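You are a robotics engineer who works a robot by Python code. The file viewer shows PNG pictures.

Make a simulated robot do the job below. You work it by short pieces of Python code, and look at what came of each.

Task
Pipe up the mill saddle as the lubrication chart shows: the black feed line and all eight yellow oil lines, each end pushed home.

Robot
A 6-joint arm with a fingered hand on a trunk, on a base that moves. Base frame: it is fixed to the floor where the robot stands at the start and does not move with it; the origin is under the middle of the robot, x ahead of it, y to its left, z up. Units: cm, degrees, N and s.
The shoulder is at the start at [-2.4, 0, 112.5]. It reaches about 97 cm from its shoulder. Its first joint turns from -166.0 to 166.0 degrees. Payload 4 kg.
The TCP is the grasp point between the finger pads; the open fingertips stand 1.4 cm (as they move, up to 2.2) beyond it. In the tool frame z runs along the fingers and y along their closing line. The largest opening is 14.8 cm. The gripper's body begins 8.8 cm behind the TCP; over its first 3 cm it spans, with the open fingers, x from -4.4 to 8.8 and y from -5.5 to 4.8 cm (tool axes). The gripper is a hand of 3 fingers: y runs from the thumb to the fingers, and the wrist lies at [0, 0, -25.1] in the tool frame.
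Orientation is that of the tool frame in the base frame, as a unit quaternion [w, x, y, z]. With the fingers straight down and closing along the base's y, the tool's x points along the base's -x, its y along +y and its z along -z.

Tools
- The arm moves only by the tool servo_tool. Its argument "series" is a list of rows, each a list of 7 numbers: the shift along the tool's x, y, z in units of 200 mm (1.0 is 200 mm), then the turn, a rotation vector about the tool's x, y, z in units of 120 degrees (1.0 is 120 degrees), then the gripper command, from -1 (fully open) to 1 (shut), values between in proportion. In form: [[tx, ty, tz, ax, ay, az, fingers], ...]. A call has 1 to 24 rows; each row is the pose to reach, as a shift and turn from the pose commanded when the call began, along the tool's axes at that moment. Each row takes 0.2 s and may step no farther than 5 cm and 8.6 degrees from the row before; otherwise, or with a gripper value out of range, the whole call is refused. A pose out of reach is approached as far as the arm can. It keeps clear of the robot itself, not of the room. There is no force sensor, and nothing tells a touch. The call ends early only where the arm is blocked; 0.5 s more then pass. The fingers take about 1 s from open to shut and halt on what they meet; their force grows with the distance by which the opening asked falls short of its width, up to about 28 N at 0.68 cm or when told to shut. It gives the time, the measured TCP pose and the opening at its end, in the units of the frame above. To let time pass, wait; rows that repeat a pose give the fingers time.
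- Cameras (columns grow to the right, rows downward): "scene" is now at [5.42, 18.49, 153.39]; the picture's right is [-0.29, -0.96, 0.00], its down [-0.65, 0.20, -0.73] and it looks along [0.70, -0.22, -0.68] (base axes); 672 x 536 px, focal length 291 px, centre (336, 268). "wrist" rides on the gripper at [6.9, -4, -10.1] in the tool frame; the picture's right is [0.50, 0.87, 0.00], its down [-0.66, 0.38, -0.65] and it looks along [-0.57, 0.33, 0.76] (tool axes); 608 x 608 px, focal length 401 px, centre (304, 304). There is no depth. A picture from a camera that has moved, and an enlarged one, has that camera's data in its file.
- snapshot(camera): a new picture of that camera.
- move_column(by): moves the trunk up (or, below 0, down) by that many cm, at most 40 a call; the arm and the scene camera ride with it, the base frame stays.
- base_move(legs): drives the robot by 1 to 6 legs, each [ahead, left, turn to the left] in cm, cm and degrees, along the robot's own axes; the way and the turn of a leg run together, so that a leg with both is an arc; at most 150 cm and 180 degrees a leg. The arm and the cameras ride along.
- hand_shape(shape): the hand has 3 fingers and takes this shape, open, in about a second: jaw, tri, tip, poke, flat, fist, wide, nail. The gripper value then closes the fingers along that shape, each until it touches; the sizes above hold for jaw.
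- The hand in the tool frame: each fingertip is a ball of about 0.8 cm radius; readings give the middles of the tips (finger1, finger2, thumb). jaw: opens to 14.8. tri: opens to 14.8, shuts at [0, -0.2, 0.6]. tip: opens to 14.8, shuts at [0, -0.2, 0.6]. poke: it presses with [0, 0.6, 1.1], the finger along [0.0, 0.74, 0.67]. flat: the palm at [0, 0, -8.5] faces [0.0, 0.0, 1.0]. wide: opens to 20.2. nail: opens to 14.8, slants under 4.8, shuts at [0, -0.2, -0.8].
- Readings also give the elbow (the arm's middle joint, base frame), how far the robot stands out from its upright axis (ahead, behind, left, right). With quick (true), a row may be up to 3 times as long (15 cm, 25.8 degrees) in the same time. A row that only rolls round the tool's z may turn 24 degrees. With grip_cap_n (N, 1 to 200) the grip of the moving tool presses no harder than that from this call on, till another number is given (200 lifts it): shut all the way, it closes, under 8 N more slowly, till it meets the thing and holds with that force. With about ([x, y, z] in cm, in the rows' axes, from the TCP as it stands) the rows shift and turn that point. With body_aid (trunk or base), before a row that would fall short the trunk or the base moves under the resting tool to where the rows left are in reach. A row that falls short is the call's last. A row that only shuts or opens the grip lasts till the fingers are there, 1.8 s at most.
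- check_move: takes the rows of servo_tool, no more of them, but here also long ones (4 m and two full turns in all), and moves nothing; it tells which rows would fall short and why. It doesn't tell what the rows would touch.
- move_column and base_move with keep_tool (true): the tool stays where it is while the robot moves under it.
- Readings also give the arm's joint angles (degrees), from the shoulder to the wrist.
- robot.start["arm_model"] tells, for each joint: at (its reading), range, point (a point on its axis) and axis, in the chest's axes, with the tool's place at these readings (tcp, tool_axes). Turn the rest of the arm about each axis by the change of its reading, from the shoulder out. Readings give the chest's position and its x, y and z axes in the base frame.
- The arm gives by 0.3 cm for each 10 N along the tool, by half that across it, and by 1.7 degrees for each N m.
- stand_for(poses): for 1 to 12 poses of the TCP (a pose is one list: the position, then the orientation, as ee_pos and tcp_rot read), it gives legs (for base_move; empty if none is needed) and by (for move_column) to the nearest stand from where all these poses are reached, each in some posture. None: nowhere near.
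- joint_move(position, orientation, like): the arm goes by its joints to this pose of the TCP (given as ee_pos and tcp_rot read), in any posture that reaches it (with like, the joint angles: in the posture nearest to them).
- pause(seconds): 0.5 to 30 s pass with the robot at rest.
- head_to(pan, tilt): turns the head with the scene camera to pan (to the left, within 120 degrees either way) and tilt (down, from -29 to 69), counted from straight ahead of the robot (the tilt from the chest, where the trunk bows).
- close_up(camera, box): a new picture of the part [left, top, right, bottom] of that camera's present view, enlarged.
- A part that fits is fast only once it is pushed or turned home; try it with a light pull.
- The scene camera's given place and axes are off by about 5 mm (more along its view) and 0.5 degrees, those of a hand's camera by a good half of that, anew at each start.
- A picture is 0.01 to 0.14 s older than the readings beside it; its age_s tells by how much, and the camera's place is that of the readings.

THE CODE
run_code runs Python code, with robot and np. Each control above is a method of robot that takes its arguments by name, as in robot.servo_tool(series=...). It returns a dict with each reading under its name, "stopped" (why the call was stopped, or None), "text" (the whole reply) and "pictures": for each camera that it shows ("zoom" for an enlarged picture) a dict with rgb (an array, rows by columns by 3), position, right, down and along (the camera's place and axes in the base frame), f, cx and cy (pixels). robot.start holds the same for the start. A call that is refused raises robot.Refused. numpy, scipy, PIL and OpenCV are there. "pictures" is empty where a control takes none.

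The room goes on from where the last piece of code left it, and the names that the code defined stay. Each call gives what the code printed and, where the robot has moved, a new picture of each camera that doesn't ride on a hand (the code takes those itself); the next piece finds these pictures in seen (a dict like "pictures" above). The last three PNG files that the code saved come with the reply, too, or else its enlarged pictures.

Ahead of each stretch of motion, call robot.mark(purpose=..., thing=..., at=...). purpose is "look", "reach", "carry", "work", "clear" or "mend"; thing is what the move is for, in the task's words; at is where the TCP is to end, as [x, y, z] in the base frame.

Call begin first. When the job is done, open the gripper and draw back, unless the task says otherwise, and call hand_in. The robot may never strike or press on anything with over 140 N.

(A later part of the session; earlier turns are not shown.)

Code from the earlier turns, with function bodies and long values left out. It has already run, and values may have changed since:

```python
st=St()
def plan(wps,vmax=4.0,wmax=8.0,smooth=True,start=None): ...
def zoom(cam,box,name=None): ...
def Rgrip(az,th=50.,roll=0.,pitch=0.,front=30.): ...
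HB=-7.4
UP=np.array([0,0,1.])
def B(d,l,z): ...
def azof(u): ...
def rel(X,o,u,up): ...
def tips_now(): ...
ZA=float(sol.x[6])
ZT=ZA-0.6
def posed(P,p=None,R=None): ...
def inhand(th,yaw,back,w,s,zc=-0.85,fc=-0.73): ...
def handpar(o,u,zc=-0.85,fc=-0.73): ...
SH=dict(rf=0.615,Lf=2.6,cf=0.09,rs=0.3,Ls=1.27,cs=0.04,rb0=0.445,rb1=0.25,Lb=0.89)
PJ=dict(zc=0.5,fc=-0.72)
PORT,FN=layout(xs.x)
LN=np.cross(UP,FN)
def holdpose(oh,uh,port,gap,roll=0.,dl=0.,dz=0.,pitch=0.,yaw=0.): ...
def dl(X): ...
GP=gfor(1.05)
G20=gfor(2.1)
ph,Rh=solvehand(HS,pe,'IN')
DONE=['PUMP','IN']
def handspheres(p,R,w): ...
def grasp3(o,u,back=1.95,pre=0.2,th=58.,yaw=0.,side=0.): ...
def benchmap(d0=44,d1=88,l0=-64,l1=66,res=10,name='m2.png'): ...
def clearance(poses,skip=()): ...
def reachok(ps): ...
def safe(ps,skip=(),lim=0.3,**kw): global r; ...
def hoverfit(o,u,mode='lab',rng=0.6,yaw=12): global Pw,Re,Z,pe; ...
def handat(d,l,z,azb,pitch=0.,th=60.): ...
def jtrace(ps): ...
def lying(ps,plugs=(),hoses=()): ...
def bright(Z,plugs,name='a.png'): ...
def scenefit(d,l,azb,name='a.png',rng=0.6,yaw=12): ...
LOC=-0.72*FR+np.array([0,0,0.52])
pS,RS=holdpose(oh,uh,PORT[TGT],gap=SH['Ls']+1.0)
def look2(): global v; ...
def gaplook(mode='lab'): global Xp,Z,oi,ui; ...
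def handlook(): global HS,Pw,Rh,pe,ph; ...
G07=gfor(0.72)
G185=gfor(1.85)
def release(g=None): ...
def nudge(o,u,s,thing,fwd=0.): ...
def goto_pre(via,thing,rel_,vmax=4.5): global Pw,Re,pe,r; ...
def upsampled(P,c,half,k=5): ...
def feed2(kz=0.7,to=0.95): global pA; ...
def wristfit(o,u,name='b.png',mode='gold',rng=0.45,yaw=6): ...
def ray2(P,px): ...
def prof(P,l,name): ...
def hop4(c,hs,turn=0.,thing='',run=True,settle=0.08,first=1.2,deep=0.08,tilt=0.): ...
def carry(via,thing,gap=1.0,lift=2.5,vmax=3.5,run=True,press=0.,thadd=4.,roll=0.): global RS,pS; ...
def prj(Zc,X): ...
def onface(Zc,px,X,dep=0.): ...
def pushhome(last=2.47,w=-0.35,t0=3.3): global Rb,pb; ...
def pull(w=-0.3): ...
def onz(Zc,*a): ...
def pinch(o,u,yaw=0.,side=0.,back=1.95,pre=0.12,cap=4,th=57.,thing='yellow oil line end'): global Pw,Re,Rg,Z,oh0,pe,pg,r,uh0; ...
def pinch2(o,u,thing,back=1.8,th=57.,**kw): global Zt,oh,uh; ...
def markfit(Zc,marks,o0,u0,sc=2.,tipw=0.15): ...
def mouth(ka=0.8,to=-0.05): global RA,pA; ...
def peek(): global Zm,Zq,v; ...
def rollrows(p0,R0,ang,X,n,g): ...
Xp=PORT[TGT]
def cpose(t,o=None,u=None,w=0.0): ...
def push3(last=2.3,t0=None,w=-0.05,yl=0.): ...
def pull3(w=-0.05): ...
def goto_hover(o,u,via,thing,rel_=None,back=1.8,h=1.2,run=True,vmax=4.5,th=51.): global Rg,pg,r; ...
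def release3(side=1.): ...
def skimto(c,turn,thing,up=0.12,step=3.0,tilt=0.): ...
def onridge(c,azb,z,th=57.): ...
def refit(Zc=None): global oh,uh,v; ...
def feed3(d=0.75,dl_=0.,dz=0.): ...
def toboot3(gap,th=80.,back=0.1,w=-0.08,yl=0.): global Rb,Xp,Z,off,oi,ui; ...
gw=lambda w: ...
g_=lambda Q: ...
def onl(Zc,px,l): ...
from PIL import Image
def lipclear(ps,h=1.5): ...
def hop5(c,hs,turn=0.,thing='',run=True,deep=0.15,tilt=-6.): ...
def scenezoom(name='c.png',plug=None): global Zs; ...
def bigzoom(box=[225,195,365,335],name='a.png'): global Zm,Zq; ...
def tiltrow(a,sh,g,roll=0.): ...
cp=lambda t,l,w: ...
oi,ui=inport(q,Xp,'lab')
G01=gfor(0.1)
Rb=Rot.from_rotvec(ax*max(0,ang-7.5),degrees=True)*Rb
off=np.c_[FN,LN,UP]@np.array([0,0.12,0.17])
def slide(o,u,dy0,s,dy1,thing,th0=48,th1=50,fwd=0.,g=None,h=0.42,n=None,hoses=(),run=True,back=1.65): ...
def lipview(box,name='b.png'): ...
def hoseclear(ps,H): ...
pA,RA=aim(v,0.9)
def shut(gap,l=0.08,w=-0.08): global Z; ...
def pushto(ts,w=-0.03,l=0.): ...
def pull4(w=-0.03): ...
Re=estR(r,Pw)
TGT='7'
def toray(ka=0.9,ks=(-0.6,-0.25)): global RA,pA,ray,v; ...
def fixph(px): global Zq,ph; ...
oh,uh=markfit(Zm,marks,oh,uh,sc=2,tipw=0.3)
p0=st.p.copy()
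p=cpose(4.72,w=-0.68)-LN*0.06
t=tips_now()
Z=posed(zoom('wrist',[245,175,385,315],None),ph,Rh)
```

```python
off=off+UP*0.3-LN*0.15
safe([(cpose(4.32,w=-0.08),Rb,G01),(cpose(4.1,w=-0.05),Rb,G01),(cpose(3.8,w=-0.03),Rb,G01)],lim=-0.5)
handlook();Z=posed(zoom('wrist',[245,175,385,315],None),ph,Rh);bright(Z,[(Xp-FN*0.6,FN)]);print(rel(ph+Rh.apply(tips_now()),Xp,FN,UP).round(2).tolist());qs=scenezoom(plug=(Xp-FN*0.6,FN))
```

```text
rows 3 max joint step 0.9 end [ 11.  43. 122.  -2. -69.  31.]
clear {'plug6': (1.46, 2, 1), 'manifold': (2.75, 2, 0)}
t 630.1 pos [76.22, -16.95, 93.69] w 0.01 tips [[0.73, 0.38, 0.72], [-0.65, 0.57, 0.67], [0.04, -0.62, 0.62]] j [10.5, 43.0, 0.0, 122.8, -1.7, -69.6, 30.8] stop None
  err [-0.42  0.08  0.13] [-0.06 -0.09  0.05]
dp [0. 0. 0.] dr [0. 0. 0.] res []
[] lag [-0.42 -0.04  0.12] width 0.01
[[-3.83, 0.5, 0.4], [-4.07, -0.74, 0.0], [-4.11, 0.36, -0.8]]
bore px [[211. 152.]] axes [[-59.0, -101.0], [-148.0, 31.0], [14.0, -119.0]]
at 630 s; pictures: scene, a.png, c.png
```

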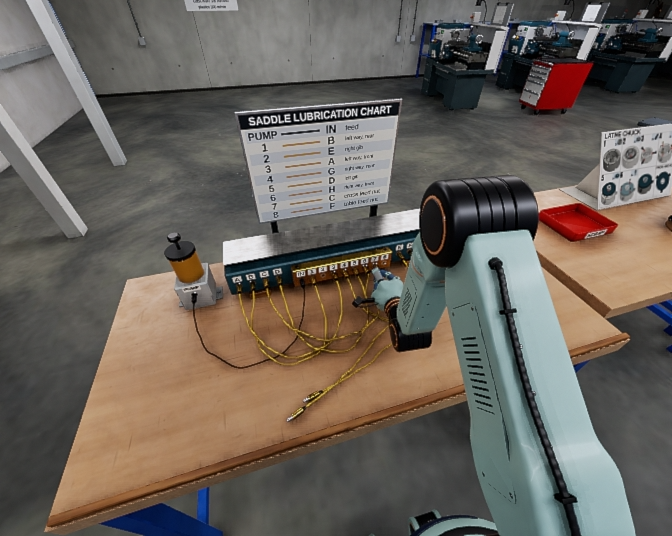

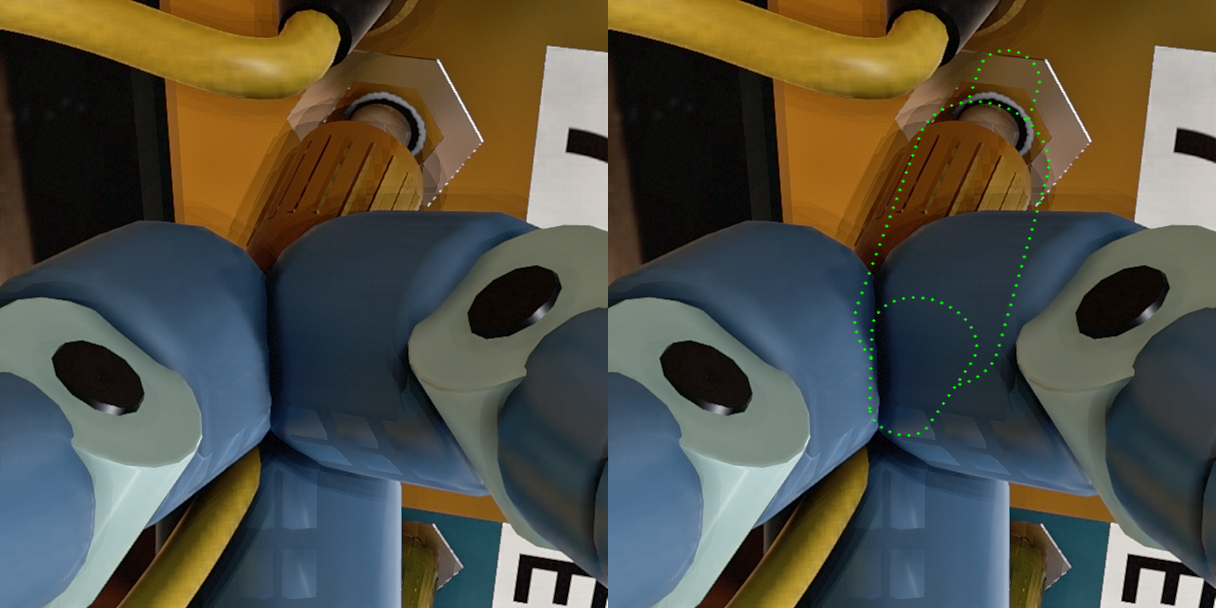

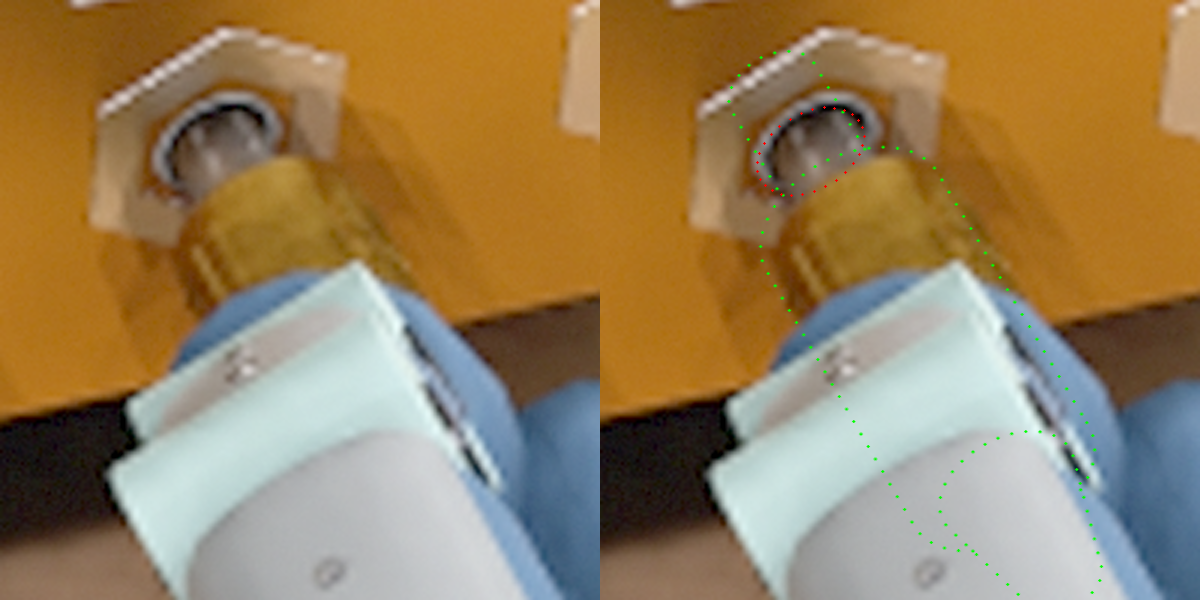

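```python
off=off-UP*0.14
pushto((3.55,3.25,2.95));qs=scenezoom(plug=(Xp,FN))
```

```text
rows 3 max joint step 1.5 end [ 10.  43. 121.  -1. -67.  31.]
clear {'manifold': (1.9, 2, 0), 'plug6': (1.32, 2, 0)}
t 631.0 pos [76.48, -16.97, 93.81] w 0.01 tips [[0.66, 0.42, 0.54], [-0.65, 0.57, 0.67], [0.04, -0.62, 0.62]] j [10.3, 43.0, 0.0, 122.1, -1.4, -68.8, 30.8] stop None
  err [-1.01  0.16  0.11] [-0.   -0.14 -0.03]
dp [0. 0. 0.] dr [0. 0. 0.] res []
[] lag [-0.94 -0.05  0.18] tips [[-3.54, 0.49, 0.67], [-3.79, -0.76, 0.17], [-3.73, 0.36, -0.53]]
bore px [[212. 150.]] axes [[-59.0, -101.0], [-148.0, 31.0], [14.0, -119.0]]
at 631 s; pictures: scene, a.png, c.png
```

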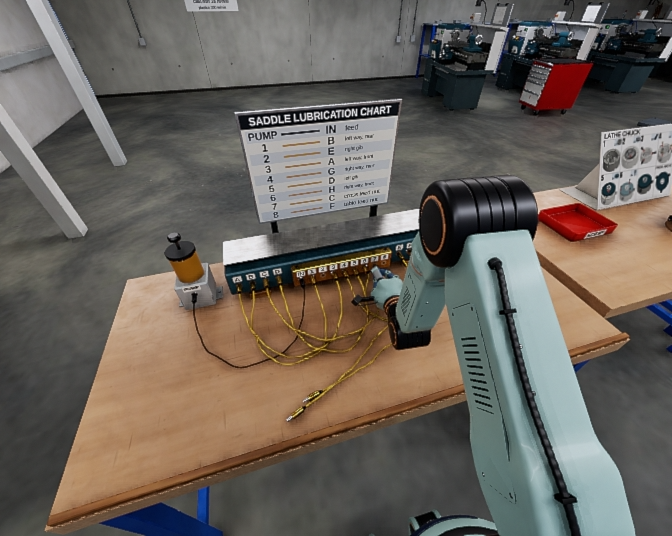

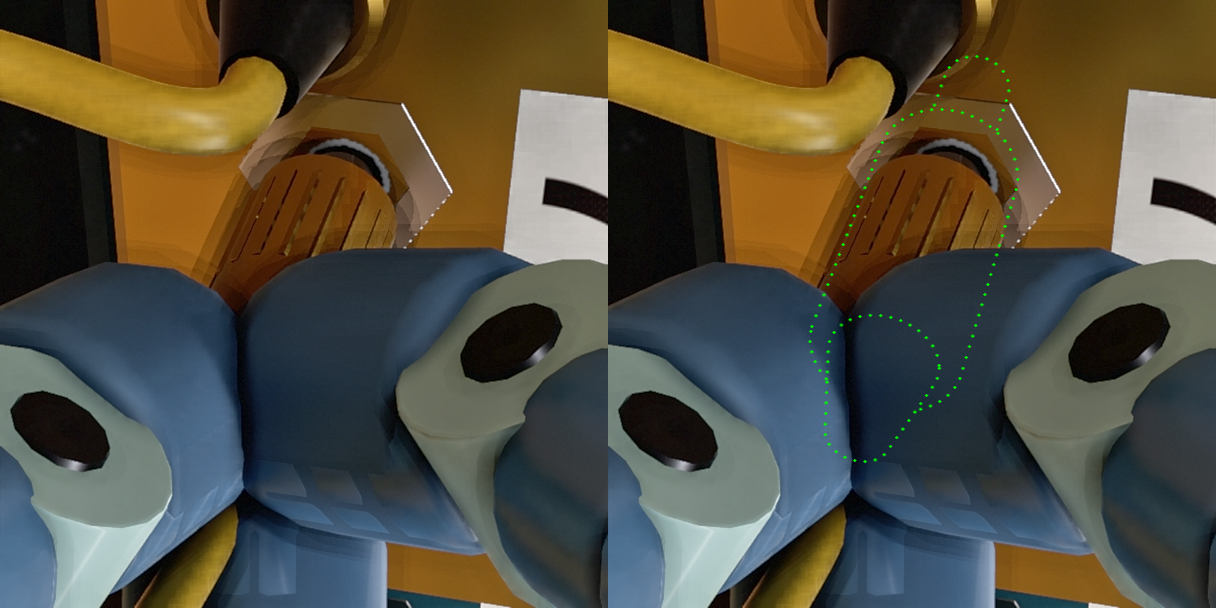

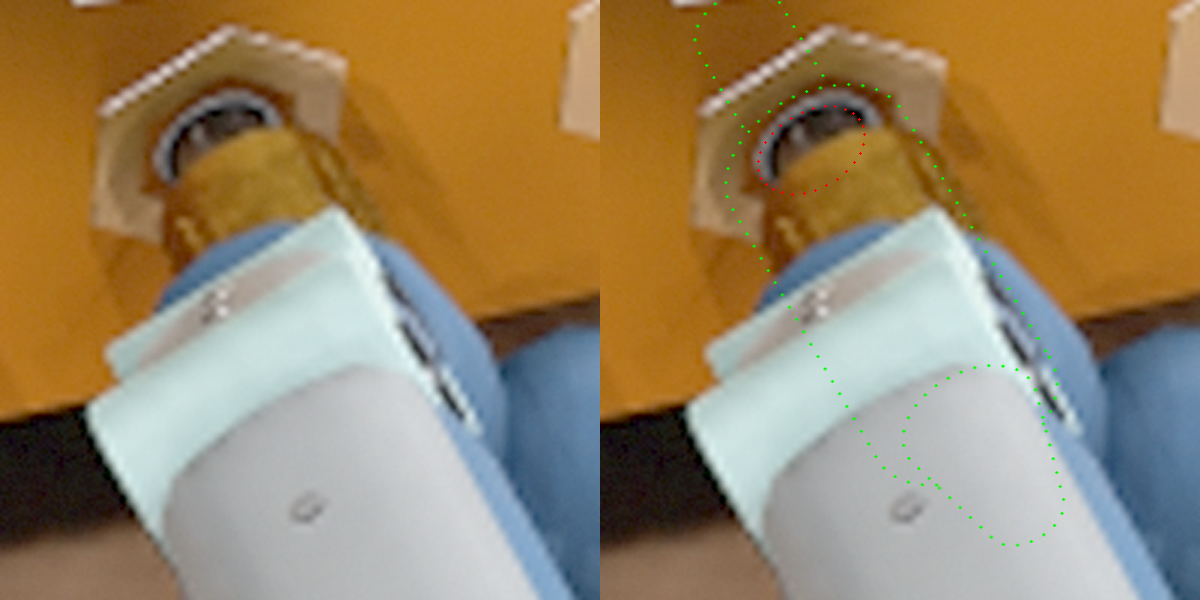

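```python
off=off-UP*0.22
pushto((3.1,2.95),w=-0.03);qs=scenezoom(plug=(Xp,FN))
```

```text
rows 2 max joint step 1.4 end [ 10.  43. 121.  -2. -67.  31.]
clear {'manifold': (1.9, 1, 0), 'plug6': (1.36, 1, 0)}
t 631.6 pos [76.9, -17.02, 94.07] w 0.01 tips [[0.66, 0.42, 0.54], [-0.65, 0.57, 0.67], [0.04, -0.62, 0.62]] j [10.2, 42.7, 0.0, 121.8, -1.3, -68.1, 30.7] stop None
  err [-0.59  0.11  0.15] [ 0.01  0.   -0.11]
dp [0. 0. 0.] dr [0. 0. 0.] res []
[] lag [-0.51  0.09  0.17] tips [[-3.11, 0.63, 0.85], [-3.36, -0.61, 0.35], [-3.3, 0.5, -0.35]]
bore px [[213. 152.]] axes [[-59.0, -101.0], [-148.0, 31.0], [14.0, -119.0]]
at 632 s; pictures: scene, a.png, c.png
```

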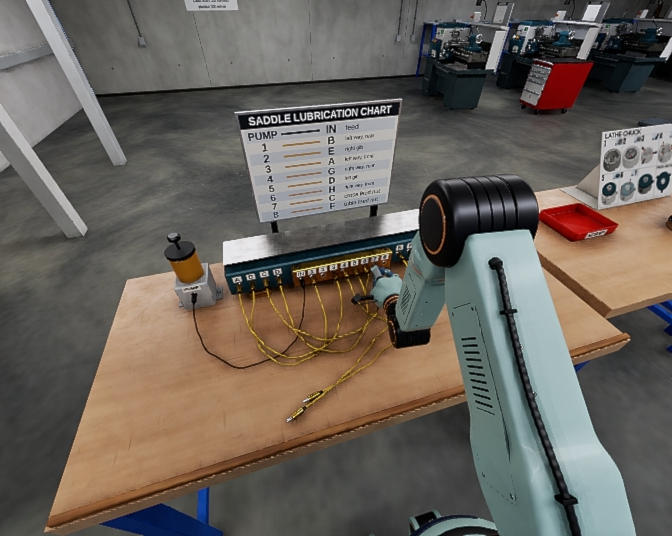

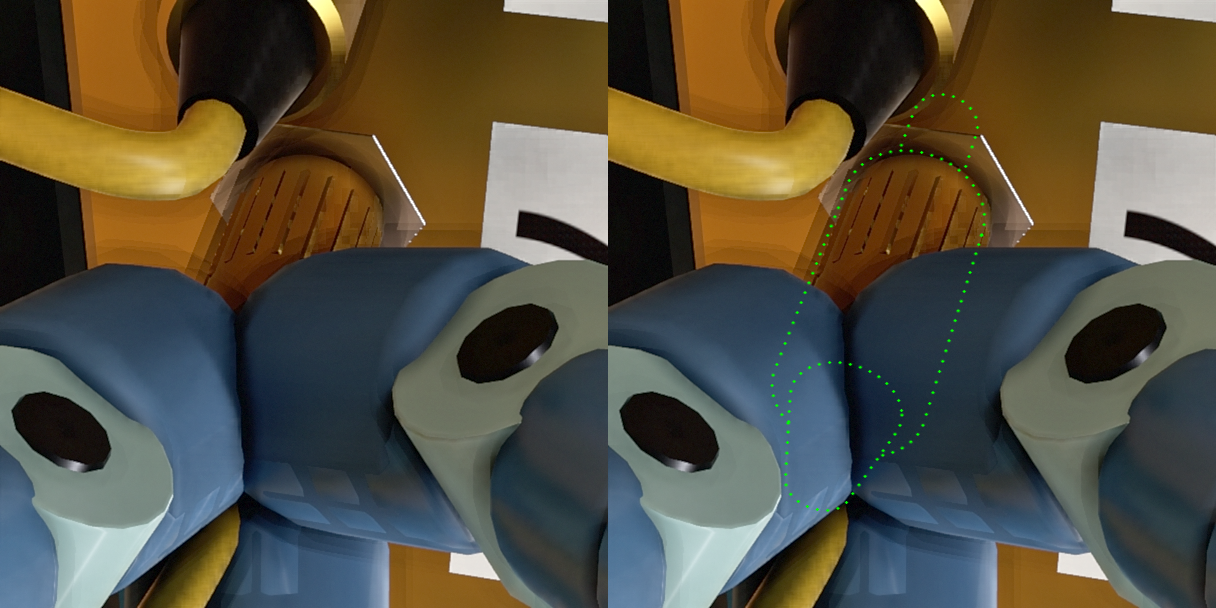

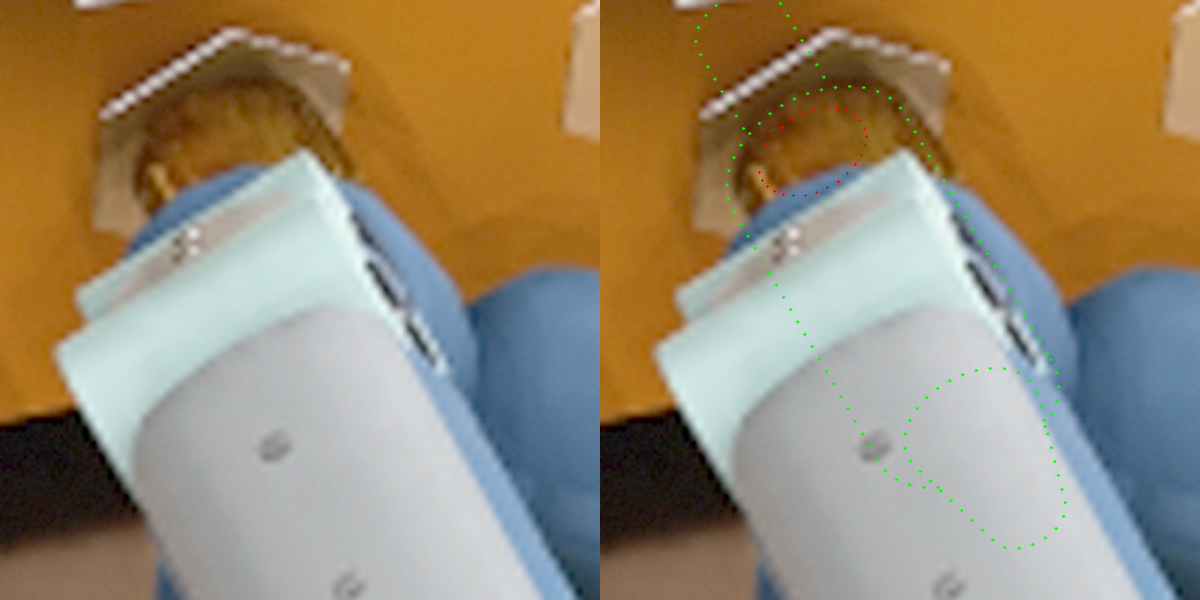

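```python
pushto((2.6,2.35),w=-0.08);Za_=np.asarray(Image.open('a.png'))[:,:608].copy()
robot.mark(purpose='work',thing='yellow oil line end in port 7 (light pull)',at=cpose(3.9,w=0).tolist());pushto((3.15,3.65,3.9),w=-0.08)
Image.fromarray(np.hstack([Za_,np.asarray(Image.open('a.png'))[:,:608]])).save('a.png')
benchmap(40,75,-20,40,20)
```

```text
rows 2 max joint step 1.6 end [ 10.  43. 120.  -2. -67.  31.]
clear {'manifold': (1.3, 1, 0), 'plug6': (1.19, 1, 1)}
t 632.2 pos [76.92, -17.02, 94.05] w 0.01 tips [[0.66, 0.42, 0.54], [-0.65, 0.57, 0.67], [0.04, -0.62, 0.62]] j [10.1, 42.9, 0.0, 121.3, -1.1, -67.9, 30.7] stop None
  err [-1.16  0.19  0.18] [-0.1  -0.11 -0.3 ]
dp [-0.18 -0.25  0.03] dr [-0.01 -0.   -0.07] res [-0.0, 0.1]
['7'] lag [-1.33 -0.19  0.25] tips [[-3.33, 0.33, 0.83], [-3.57, -0.92, 0.43], [-3.51, 0.2, -0.37]]
rows 3 max joint step 0.9 end [ 10.  43. 122.  -2. -68.  31.]
clear {'manifold': (2.1, 0, 0), 'plug6': (1.46, 0, 25)}
t 633.3 pos [76.54, -16.97, 93.94] w 0.01 tips [[0.54, 0.26, 0.56], [-0.65, 0.57, 0.67], [0.05, -0.56, 0.83]] j [10.3, 42.6, 0.0, 122.5, -1.6, -68.8, 30.8] stop None
  err [-0.    0.04  0.07] [-0.06 -0.09  0.05]
dp [0. 0. 0.] dr [0. 0. 0.] res []
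[] lag [0.07 0.06 0.11] tips [[-3.53, 0.48, 0.59], [-3.69, -0.65, 0.29], [-3.63, 0.46, -0.51]]
at 633 s; pictures: scene, a.png, m2.png
```

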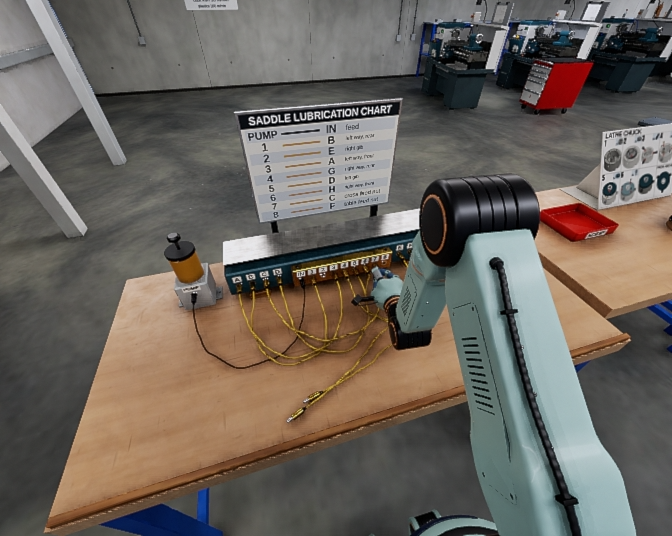

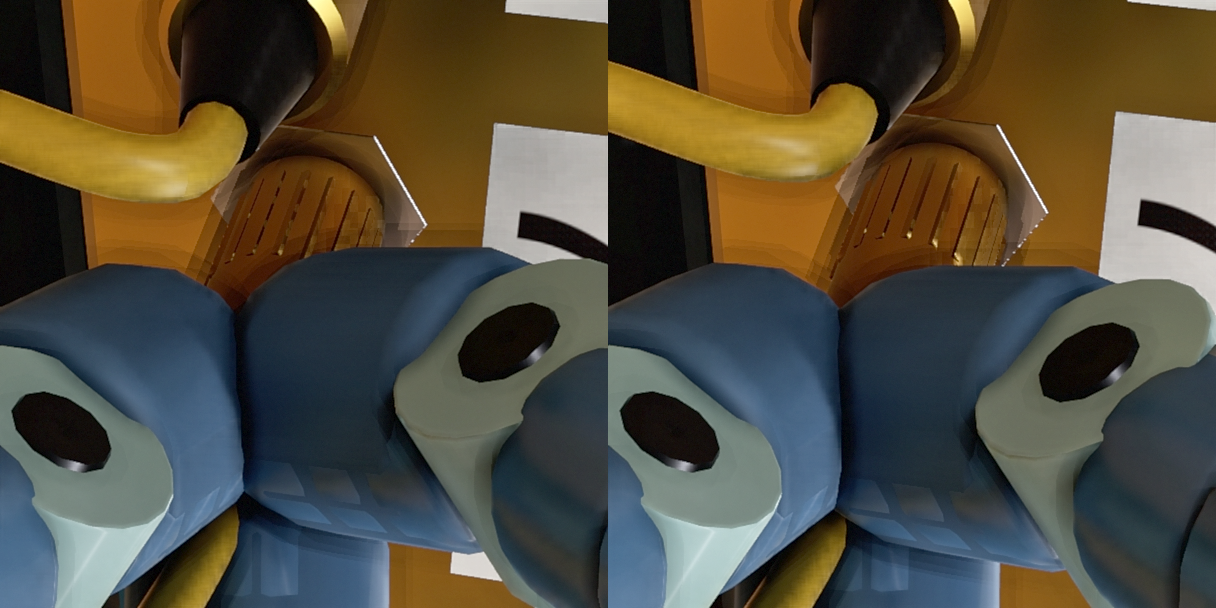

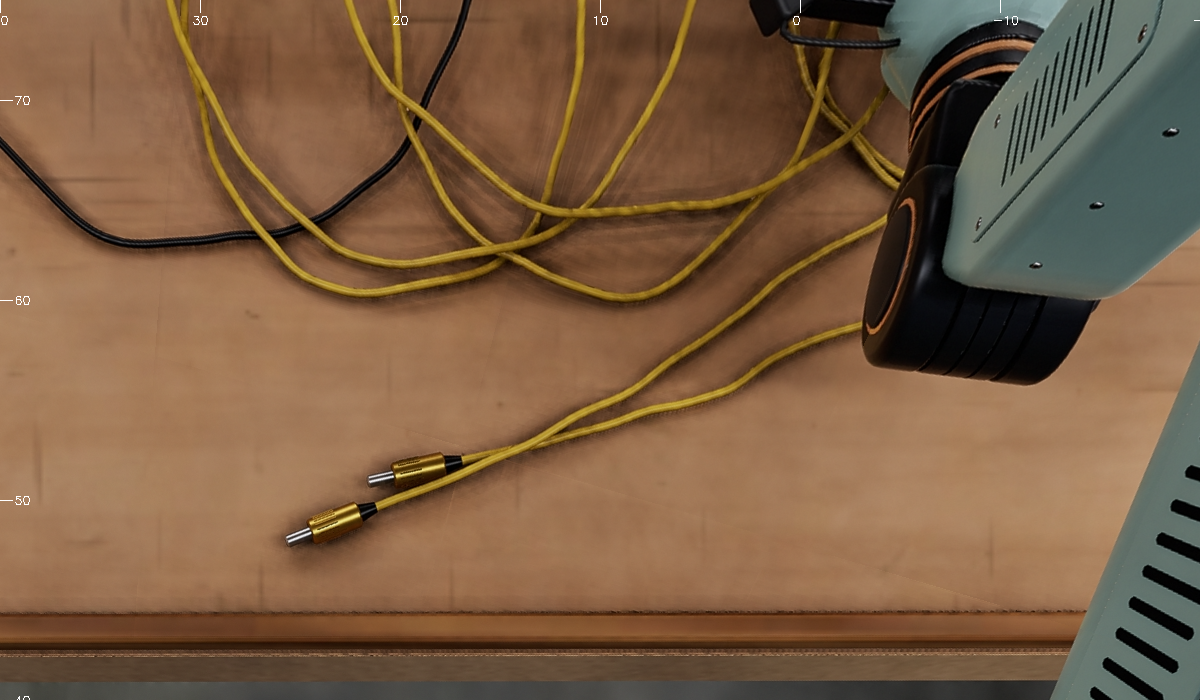

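```python
DONE.append('7')
o,u,_=scenefit(48.5,24.3,112,name=None,rng=0.8);oR,uR,_=scenefit(51.3,20.3,102,name=None,rng=0.8)
TH='free end of the yellow oil line from E (for port 2)'
H2=[(52,16.8),(52.5,14),(53.4,11),(54.5,7.5)]
for s,f in ((0,0),(0.5,0),(0.8,0.3),(0,0.6)):
    oo=o+np.cross(UP,u)*s+u*f;p,R=grasp3(oo,u,back=1.68,pre=0.15,th=50);print(s,f,lipclear([(p,R,G20)]),end=' ');lying([(p,R,G20),(p,R,0.85)],plugs=[(oR,uR)],hoses=[H2])
via=[handat(70,4,ZT+14,35,th=60),handat(58,19,ZT+10,90,th=52)]
al=goto_hover(o,u,via,TH,release3(0.7),back=1.68,h=1.5,run=False,th=50);print(lipclear(al))
```

```text
good [94, 72, 69, 43, 42, 37, 33, 32, 28] score 0.7
[48.28 24.5  88.64] az bench 111.4
good [69, 69, 55, 55, 47, 46, 36, 27, 12] score 0.678
[51.01 20.38 88.64] az bench 101.9
0 0 2.03 lying {'plug0': (0.11, 1, 14), 'hose0': (3.28, 1, 21)}
0.5 0 1.58 lying {'plug0': (-0.21, 1, 15), 'hose0': (2.98, 1, 21)}
0.8 0.3 1.21 lying {'plug0': (-0.21, 1, 15), 'hose0': (2.93, 1, 21)}
0 0.6 1.82 lying {'plug0': (0.41, 1, 15), 'hose0': (3.41, 1, 43)}
[[10.0, 43.0, 122.0, -2.0, -69.0, 31.0], [10.0, 36.0, 129.0, -1.0, -68.0, 31.0], [13.0, 24.0, 133.0, -16.0, -56.0, 41.0], [18.0, 19.0, 130.0, -54.0, -47.0, 75.0], [18.0, 19.0, 126.0, -83.0, -53.0, 91.0], [14.0, 21.0, 123.0, -102.0, -58.0, 93.0], [5.0, 24.0, 120.0, -116.0, -61.0, 92.0], [-1.0, 30.0, 123.0, -122.0, -58.0, 81.0]] 13.5
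rows 22 max joint step 13.5 end [  -2.   32.  123. -121.  -57.   80.]
clear {'plug6': (2.85, 0, 24)}
2.59
at 633 s; pictures: 3251_zoom.png, 3253_zoom.png
```

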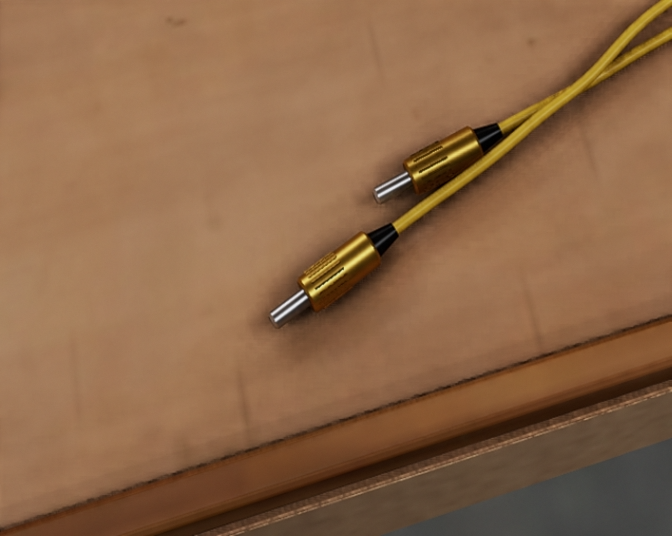

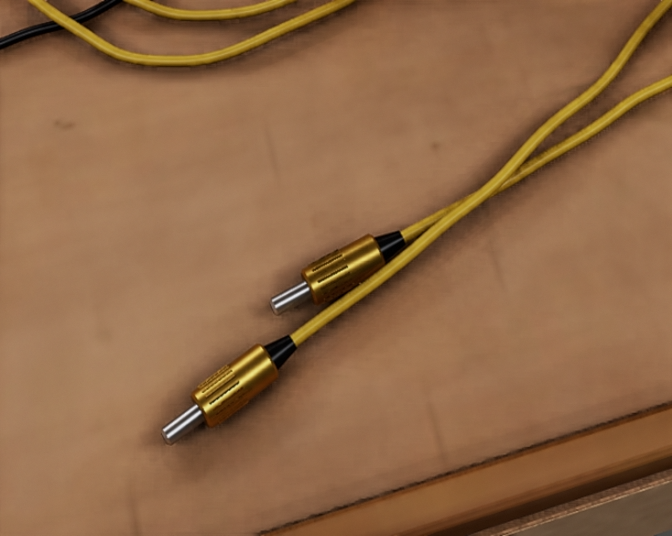

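```python
goto_hover(o,u,via,TH,release3(0.7),back=1.65,h=1.5,th=50);o,u=hoverfit(o,u)
```

```text
[[10.0, 43.0, 122.0, -2.0, -69.0, 31.0], [10.0, 36.0, 129.0, -1.0, -68.0, 31.0], [13.0, 24.0, 133.0, -16.0, -56.0, 41.0], [18.0, 19.0, 130.0, -54.0, -47.0, 75.0], [18.0, 19.0, 126.0, -83.0, -53.0, 91.0], [14.0, 21.0, 123.0, -102.0, -58.0, 93.0], [5.0, 24.0, 120.0, -116.0, -61.0, 92.0], [-1.0, 30.0, 123.0, -122.0, -58.0, 81.0]] 13.5
rows 22 max joint step 13.5 end [  -2.   32.  123. -121.  -57.   80.]
clear {'plug6': (2.85, 0, 24)}
t 638.7 pos [51.44, 16.38, 90.97] w 1.93 tips [[1.53, 0.85, 0.59], [-1.54, 0.94, 0.6], [-0.08, -1.78, 0.62]] j [-1.4, 31.9, 0.0, 123.5, -120.9, -57.2, 79.3] stop None
  err [ 0.02 -0.14 -0.16] [ 0.12  0.02 -0.26]
est-cmd [ 0.02 -0.14 -0.07]
good [90, 81, 49, 47, 46, 42, 40, 37, 36] score 0.388
[48.26 24.66 88.64] 103.8 moved [[ 0.16 -0.04 -0.  ]]
free z [48.31 24.72 88.53] pitch -0.7 97
at 639 s; pictures: scene, a.png
```

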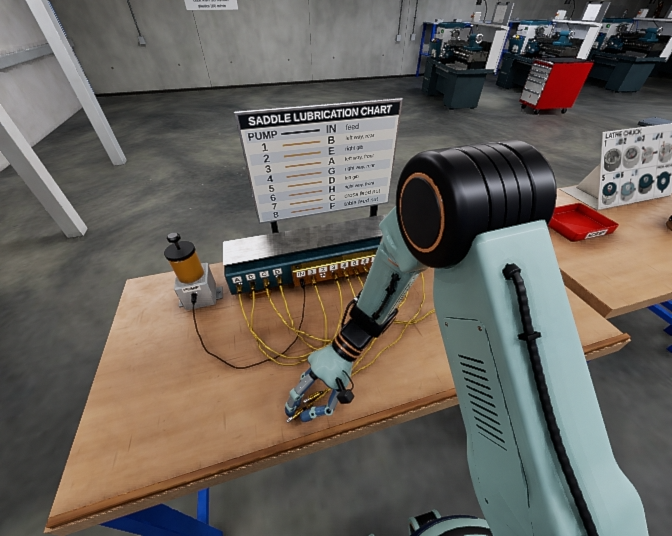

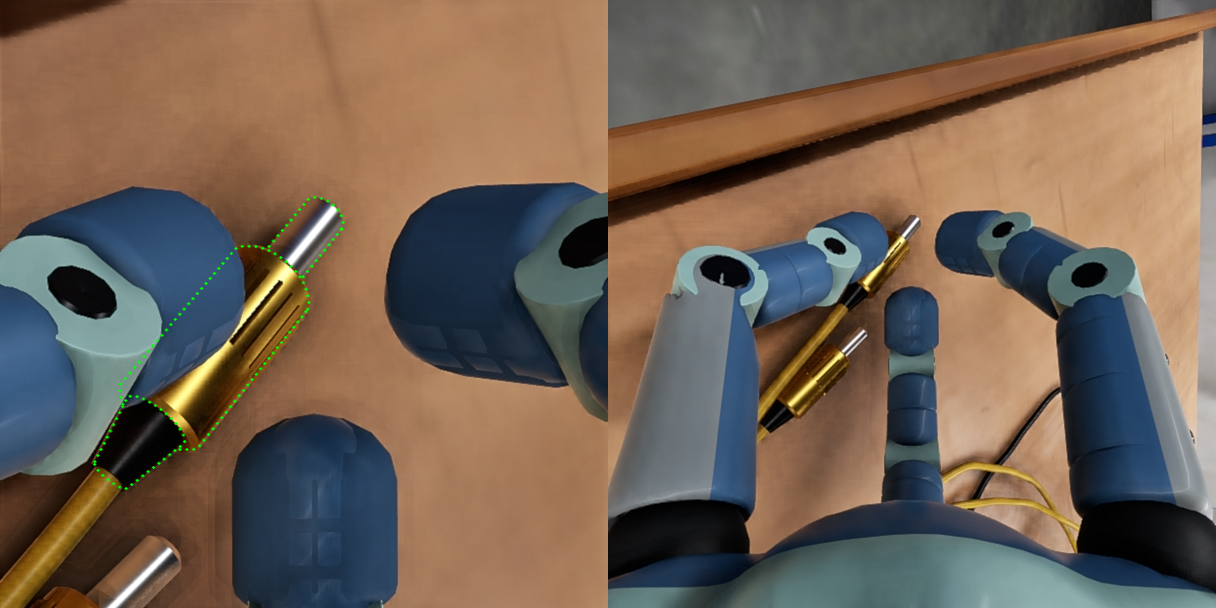

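```python
o=B(48.27,24.67,ZA);u[2]=0;u/=np.linalg.norm(u)
oR,uR=wristfit(oR,uR,name='b.png')
for b in (1.6,1.7):
    p,R=grasp3(o,u,back=b,pre=0.15,th=50);lying([(p,R,G20),(p,R,0.85)],plugs=[(oR,uR)])
```

```text
good [111, 111, 111, 111, 53, 49, 45, 45, 44] score 0.292
[51.06 20.55 88.64] 102.8
lying {'plug0': (0.12, 1, 15)}
lying {'plug0': (0.06, 1, 14)}
at 639 s; pictures: b.png
```

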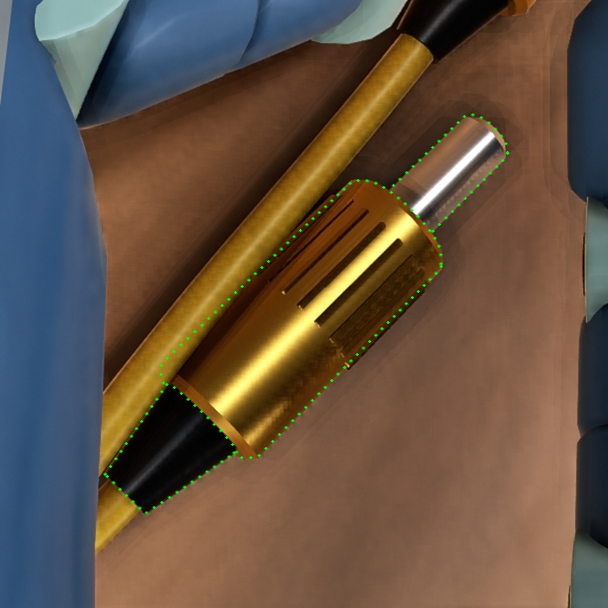

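```python
pinch2(o,u,TH,back=1.65,pre=0.15,th=50,side=-0.08);oR,uR=wristfit(oR,uR,name='b.png')
```

```text
rows 5 max joint step 1.5 end [  -2.   34.  123. -119.  -56.   78.]
clear {}
t 640.2 pos [51.5, 16.77, 89.7] w 1.58 tips [[0.8, 0.57, 0.22], [-1.14, 0.79, 0.51], [-0.01, -1.27, 0.4]] j [-2.0, 33.8, 0.0, 123.1, -119.6, -56.2, 78.0] stop None
  err [ 0.02 -0.03  0.05] [0.04 0.19 0.22]
lag [ 0.03 -0.08  0.13] tips [[-0.79, -0.2, 1.59], [-1.58, -1.35, 0.39], [-1.75, 0.95, 0.39]] half 1.15 R1 0.86 swivel 0.14
s0 0.11 th,yaw,back,w,s [51.81 -0.71  1.63  0.21  0.11] {'good': 88, 'spigot': 26, 'of': 104} [88, 88, 84, 76, 74, 56]
tips rel plug [[-0.8, 0.0, 1.57], [-1.56, -1.15, 0.35], [-1.7, 1.16, 0.33]]
width 1.58
good [76, 72, 66, 65, 61, 60, 59, 52, 34] score 0.147
[51.25 20.53 88.65] 103.1
at 640 s; pictures: scene, a.png, b.png
```

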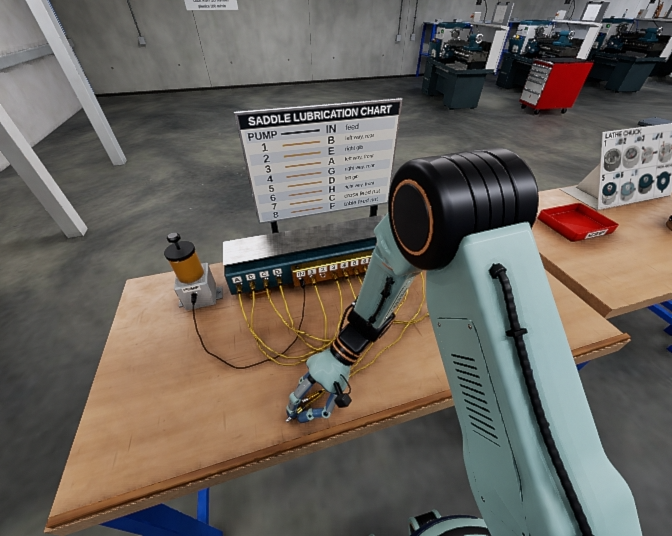

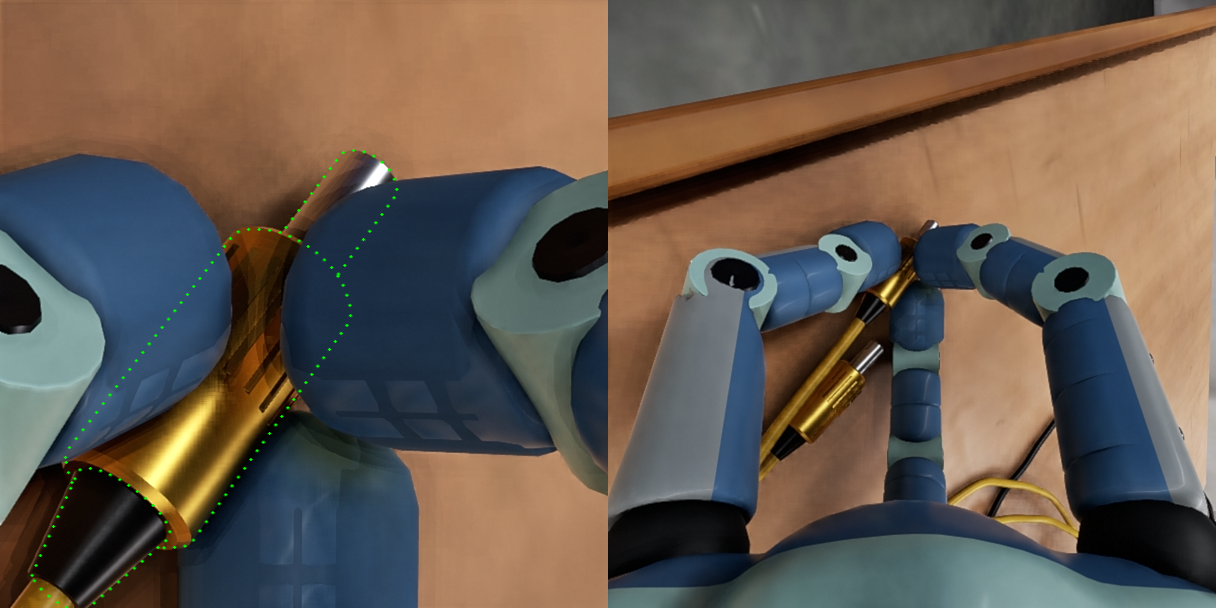

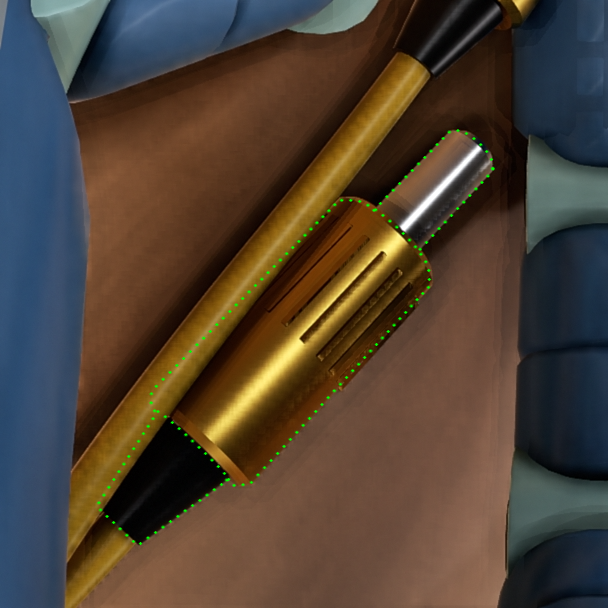

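```python
az=azof(Re.apply(uh))-HB;print(az)
hop4(oR-uR*1.3,1.2,turn=117.5-az,thing=TH,tilt=-6,settle=0,deep=0.22)
```

```text
111.78010236483392
[[0.0, 1.37], [0.7, 2.17], [3.31, 2.6], [4.69, 2.6], [4.69, 2.05], [4.69, 1.6], [4.69, 1.13]]
rows 7 max joint step 6.8 end [   4.   40.  113. -129.  -68.   79.]
clear {}
t 642.2 pos [53.6, 12.51, 90.37] w 1.51 tips [[1.23, 0.57, 0.44], [-1.14, 0.69, 0.47], [-0.01, -1.27, 0.4]] j [4.3, 39.4, 0.0, 112.7, -128.8, -68.1, 78.6] stop None
  err [0.1  0.08 0.31] [ 0.17 -0.05 -0.22]
lag [ 0.16 -0.01  0.25]
s0 0.11 th,yaw,back,w,s [62.76  3.2   1.62 -0.65  0.06] {'good': 81, 'spigot': 0, 'of': 91} [81, 81, 81, 78, 67, 31]
tips rel plug [[-0.7, 0.1, 1.19], [-1.51, -1.21, -0.66], [-1.78, 1.15, -0.51]]
width 1.51
at 642 s; pictures: scene, a.png
```

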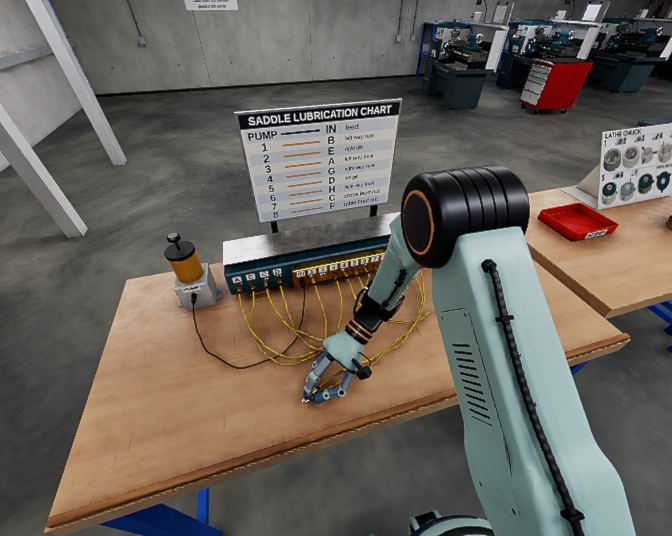

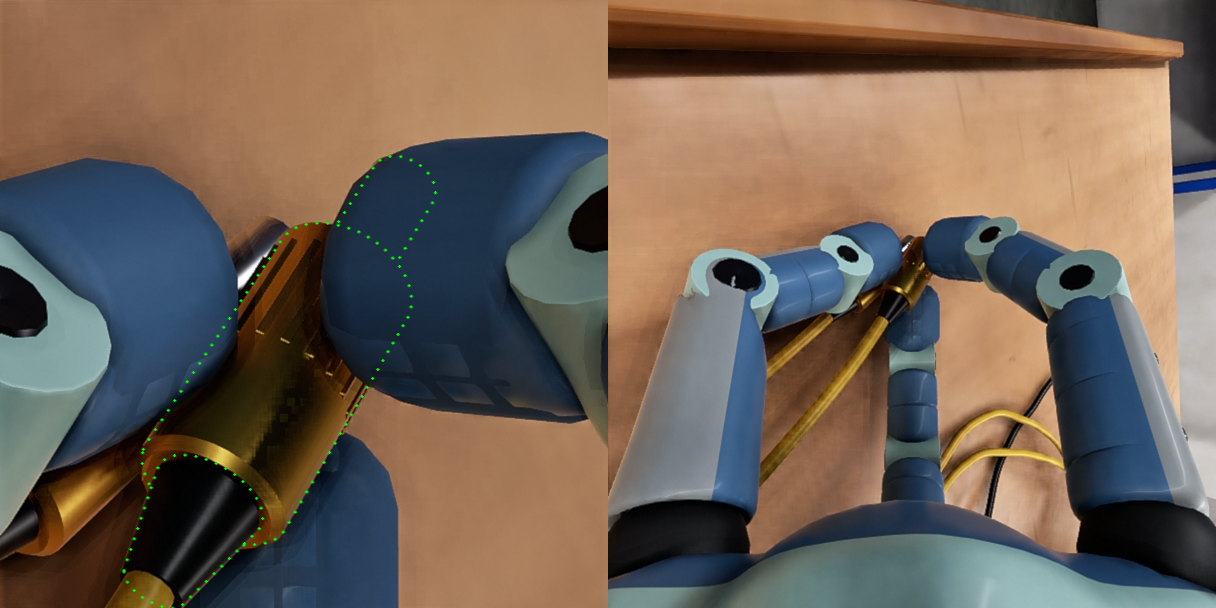

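```python
def carry2(via,thing,gap=1.0,lift=2.5,vmax=3.6,run=True,thadd=4.,roll=0.,pre=(3.0,2.5)):
    global pS,RS
    hp=handpar(oh,uh,**PJ);hp[0]+=thadd;o_,u_=inhand(*hp,**PJ)
    pS,RS=holdpose(o_,u_,PORT[TGT],gap=SH['Ls']+gap,roll=roll)
    wps=[(st.p+UP*lift,st.R,GP)]+via+[(pS-FN*pre[0]+UP*pre[1],RS,GP),(pS-FN*0.8+UP*0.2,RS,GP),(pS,RS,GP)]
    ps=plan(wps,vmax=vmax,wmax=7.5);Q,mx,em=jtrace(ps);print(Q.round(0)[::3].tolist(),round(mx,1))
    if not run: print(reachok(ps));clearance(ps);return ps
    robot.mark(purpose='carry',thing=thing,at=pS.tolist());safe(ps,grip_cap_n=5,lim=0.0);look2()
TGT='2'
H1_=[B(79,12,ZT+5.8),B(76,11.9,ZT+5),B(72.4,11.6,ZT+3.3),B(68.5,11.8,ZT+1.4),B(64,13,ZT+0.4)]
H3_=[B(79,5.6,ZT+5.8),B(76,5.7,ZT+5),B(72.4,6.3,ZT+3.3),B(68.9,8.1,ZT+1.6),B(65,10.5,ZT+0.8)]
def viaroll(d,l,z,azb,th,roll):
    R=Rgrip(HB+azb,th,roll);return B(d,l,z)-R.apply(LOC),R,GP
via=[viaroll(59,17,ZT+9,78,60,-8),viaroll(68,11.5,ZT+11,30,63,-32)]
ps=carry2(via,TH,roll=-52,thadd=3,run=False);print(hoseclear(ps,H1_),hoseclear(ps,H3_),min((handspheres(p,R,1.)[0][:,2]-handspheres(p,R,1.)[1]).min() for p,R,g in ps[2:])-ZT)
for roll in (-45,-52,-60):
    p,R=holdpose(*inhand(65,3,1.62,-0.55,0,**PJ),PORT[TGT],gap=0.65,roll=roll);print(roll,hoseclear([(p,R,G07)],H1_),hoseclear([(p,R,G07)],H3_),end=' ');clearance([(p,R,G07)])
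```

```text
[[4.0, 39.0, 113.0, -129.0, -68.0, 79.0], [8.0, 32.0, 119.0, -119.0, -67.0, 78.0], [12.0, 26.0, 127.0, -99.0, -62.0, 73.0], [10.0, 21.0, 137.0, -70.0, -55.0, 57.0], [2.0, 20.0, 143.0, -31.0, -56.0, 35.0], [-10.0, 26.0, 139.0, 8.0, -60.0, 15.0], [-18.0, 38.0, 124.0, 39.0, -65.0, -5.0]] 13.4
rows 20 max joint step 13.4 end [-16.  42. 118.  38. -64.  -5.]
True
clear {'plug1': (0.75, 19, 2), 'plug3': (1.04, 19, 12), 'manifold': (2.2, 19, 0), 'plugIN': (3.0, 19, 5)}
(-0.88, 33) (0.97, 13) 1.748053776766909
-45 (-1.1, 33) (0.8, 15) clear {'manifold': (0.63, 0, 0), 'plug1': (0.77, 0, 2), 'plug3': (0.6, 0, 13)}
-52 (-0.73, 33) (1.03, 14) clear {'manifold': (0.63, 0, 0), 'plugIN': (2.7, 0, 6), 'plug1': (0.47, 0, 2), 'plug3': (0.74, 0, 13)}
-60 (-0.9, 34) (1.28, 14) clear {'manifold': (0.63, 0, 0), 'plugIN': (2.0, 0, 6), 'plug1': (0.12, 0, 3), 'plug3': (0.92, 0, 13)}
at 642 s; pictures: none, as the robot has not moved
```

```python
carry2(via,TH,roll=-50,thadd=3);bigzoom([228,190,368,330],name='b.png')
```

```text
[[4.0, 39.0, 113.0, -129.0, -68.0, 79.0], [8.0, 32.0, 118.0, -120.0, -67.0, 78.0], [12.0, 26.0, 127.0, -99.0, -62.0, 73.0], [10.0, 21.0, 137.0, -71.0, -55.0, 58.0], [2.0, 20.0, 143.0, -33.0, -56.0, 36.0], [-9.0, 26.0, 139.0, 6.0, -60.0, 17.0], [-17.0, 37.0, 124.0, 38.0, -64.0, -3.0]] 13.3
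rows 20 max joint step 13.3 end [-16.  41. 118.  37. -63.  -3.]
clear {'plug1': (0.83, 19, 2), 'plug3': (1.02, 19, 12), 'manifold': (2.2, 19, 0)}
t 646.6 pos [79.01, -1.22, 94.19] w 1.29 tips [[0.95, 0.46, 0.43], [-1.09, 0.78, 0.58], [-0.05, -1.33, 0.42]] j [-16.1, 41.3, 0.0, 118.2, 37.2, -62.9, -3.2] stop None
  err [ 0.08 -0.    0.27] [ 0.3   0.01 -0.21]
[]
dp [0. 0. 0.] dr [0. 0. 0.] res []
s0 0.04 th,yaw,back,w,s [72.32 -2.92  1.89 -0.41  0.06] {'good': 60, 'spigot': 3, 'of': 69} [60, 60, 57, 47, 44, 35]
tip: depth -0.62 left -0.23 up -0.48 yaw -1.1 pitch -8.9
lag [0.1  0.   0.16] width 1.29
bore px [[925. 184.]] tip px [[768. 248.]]
at 647 s; pictures: scene, a.png, b.png
```

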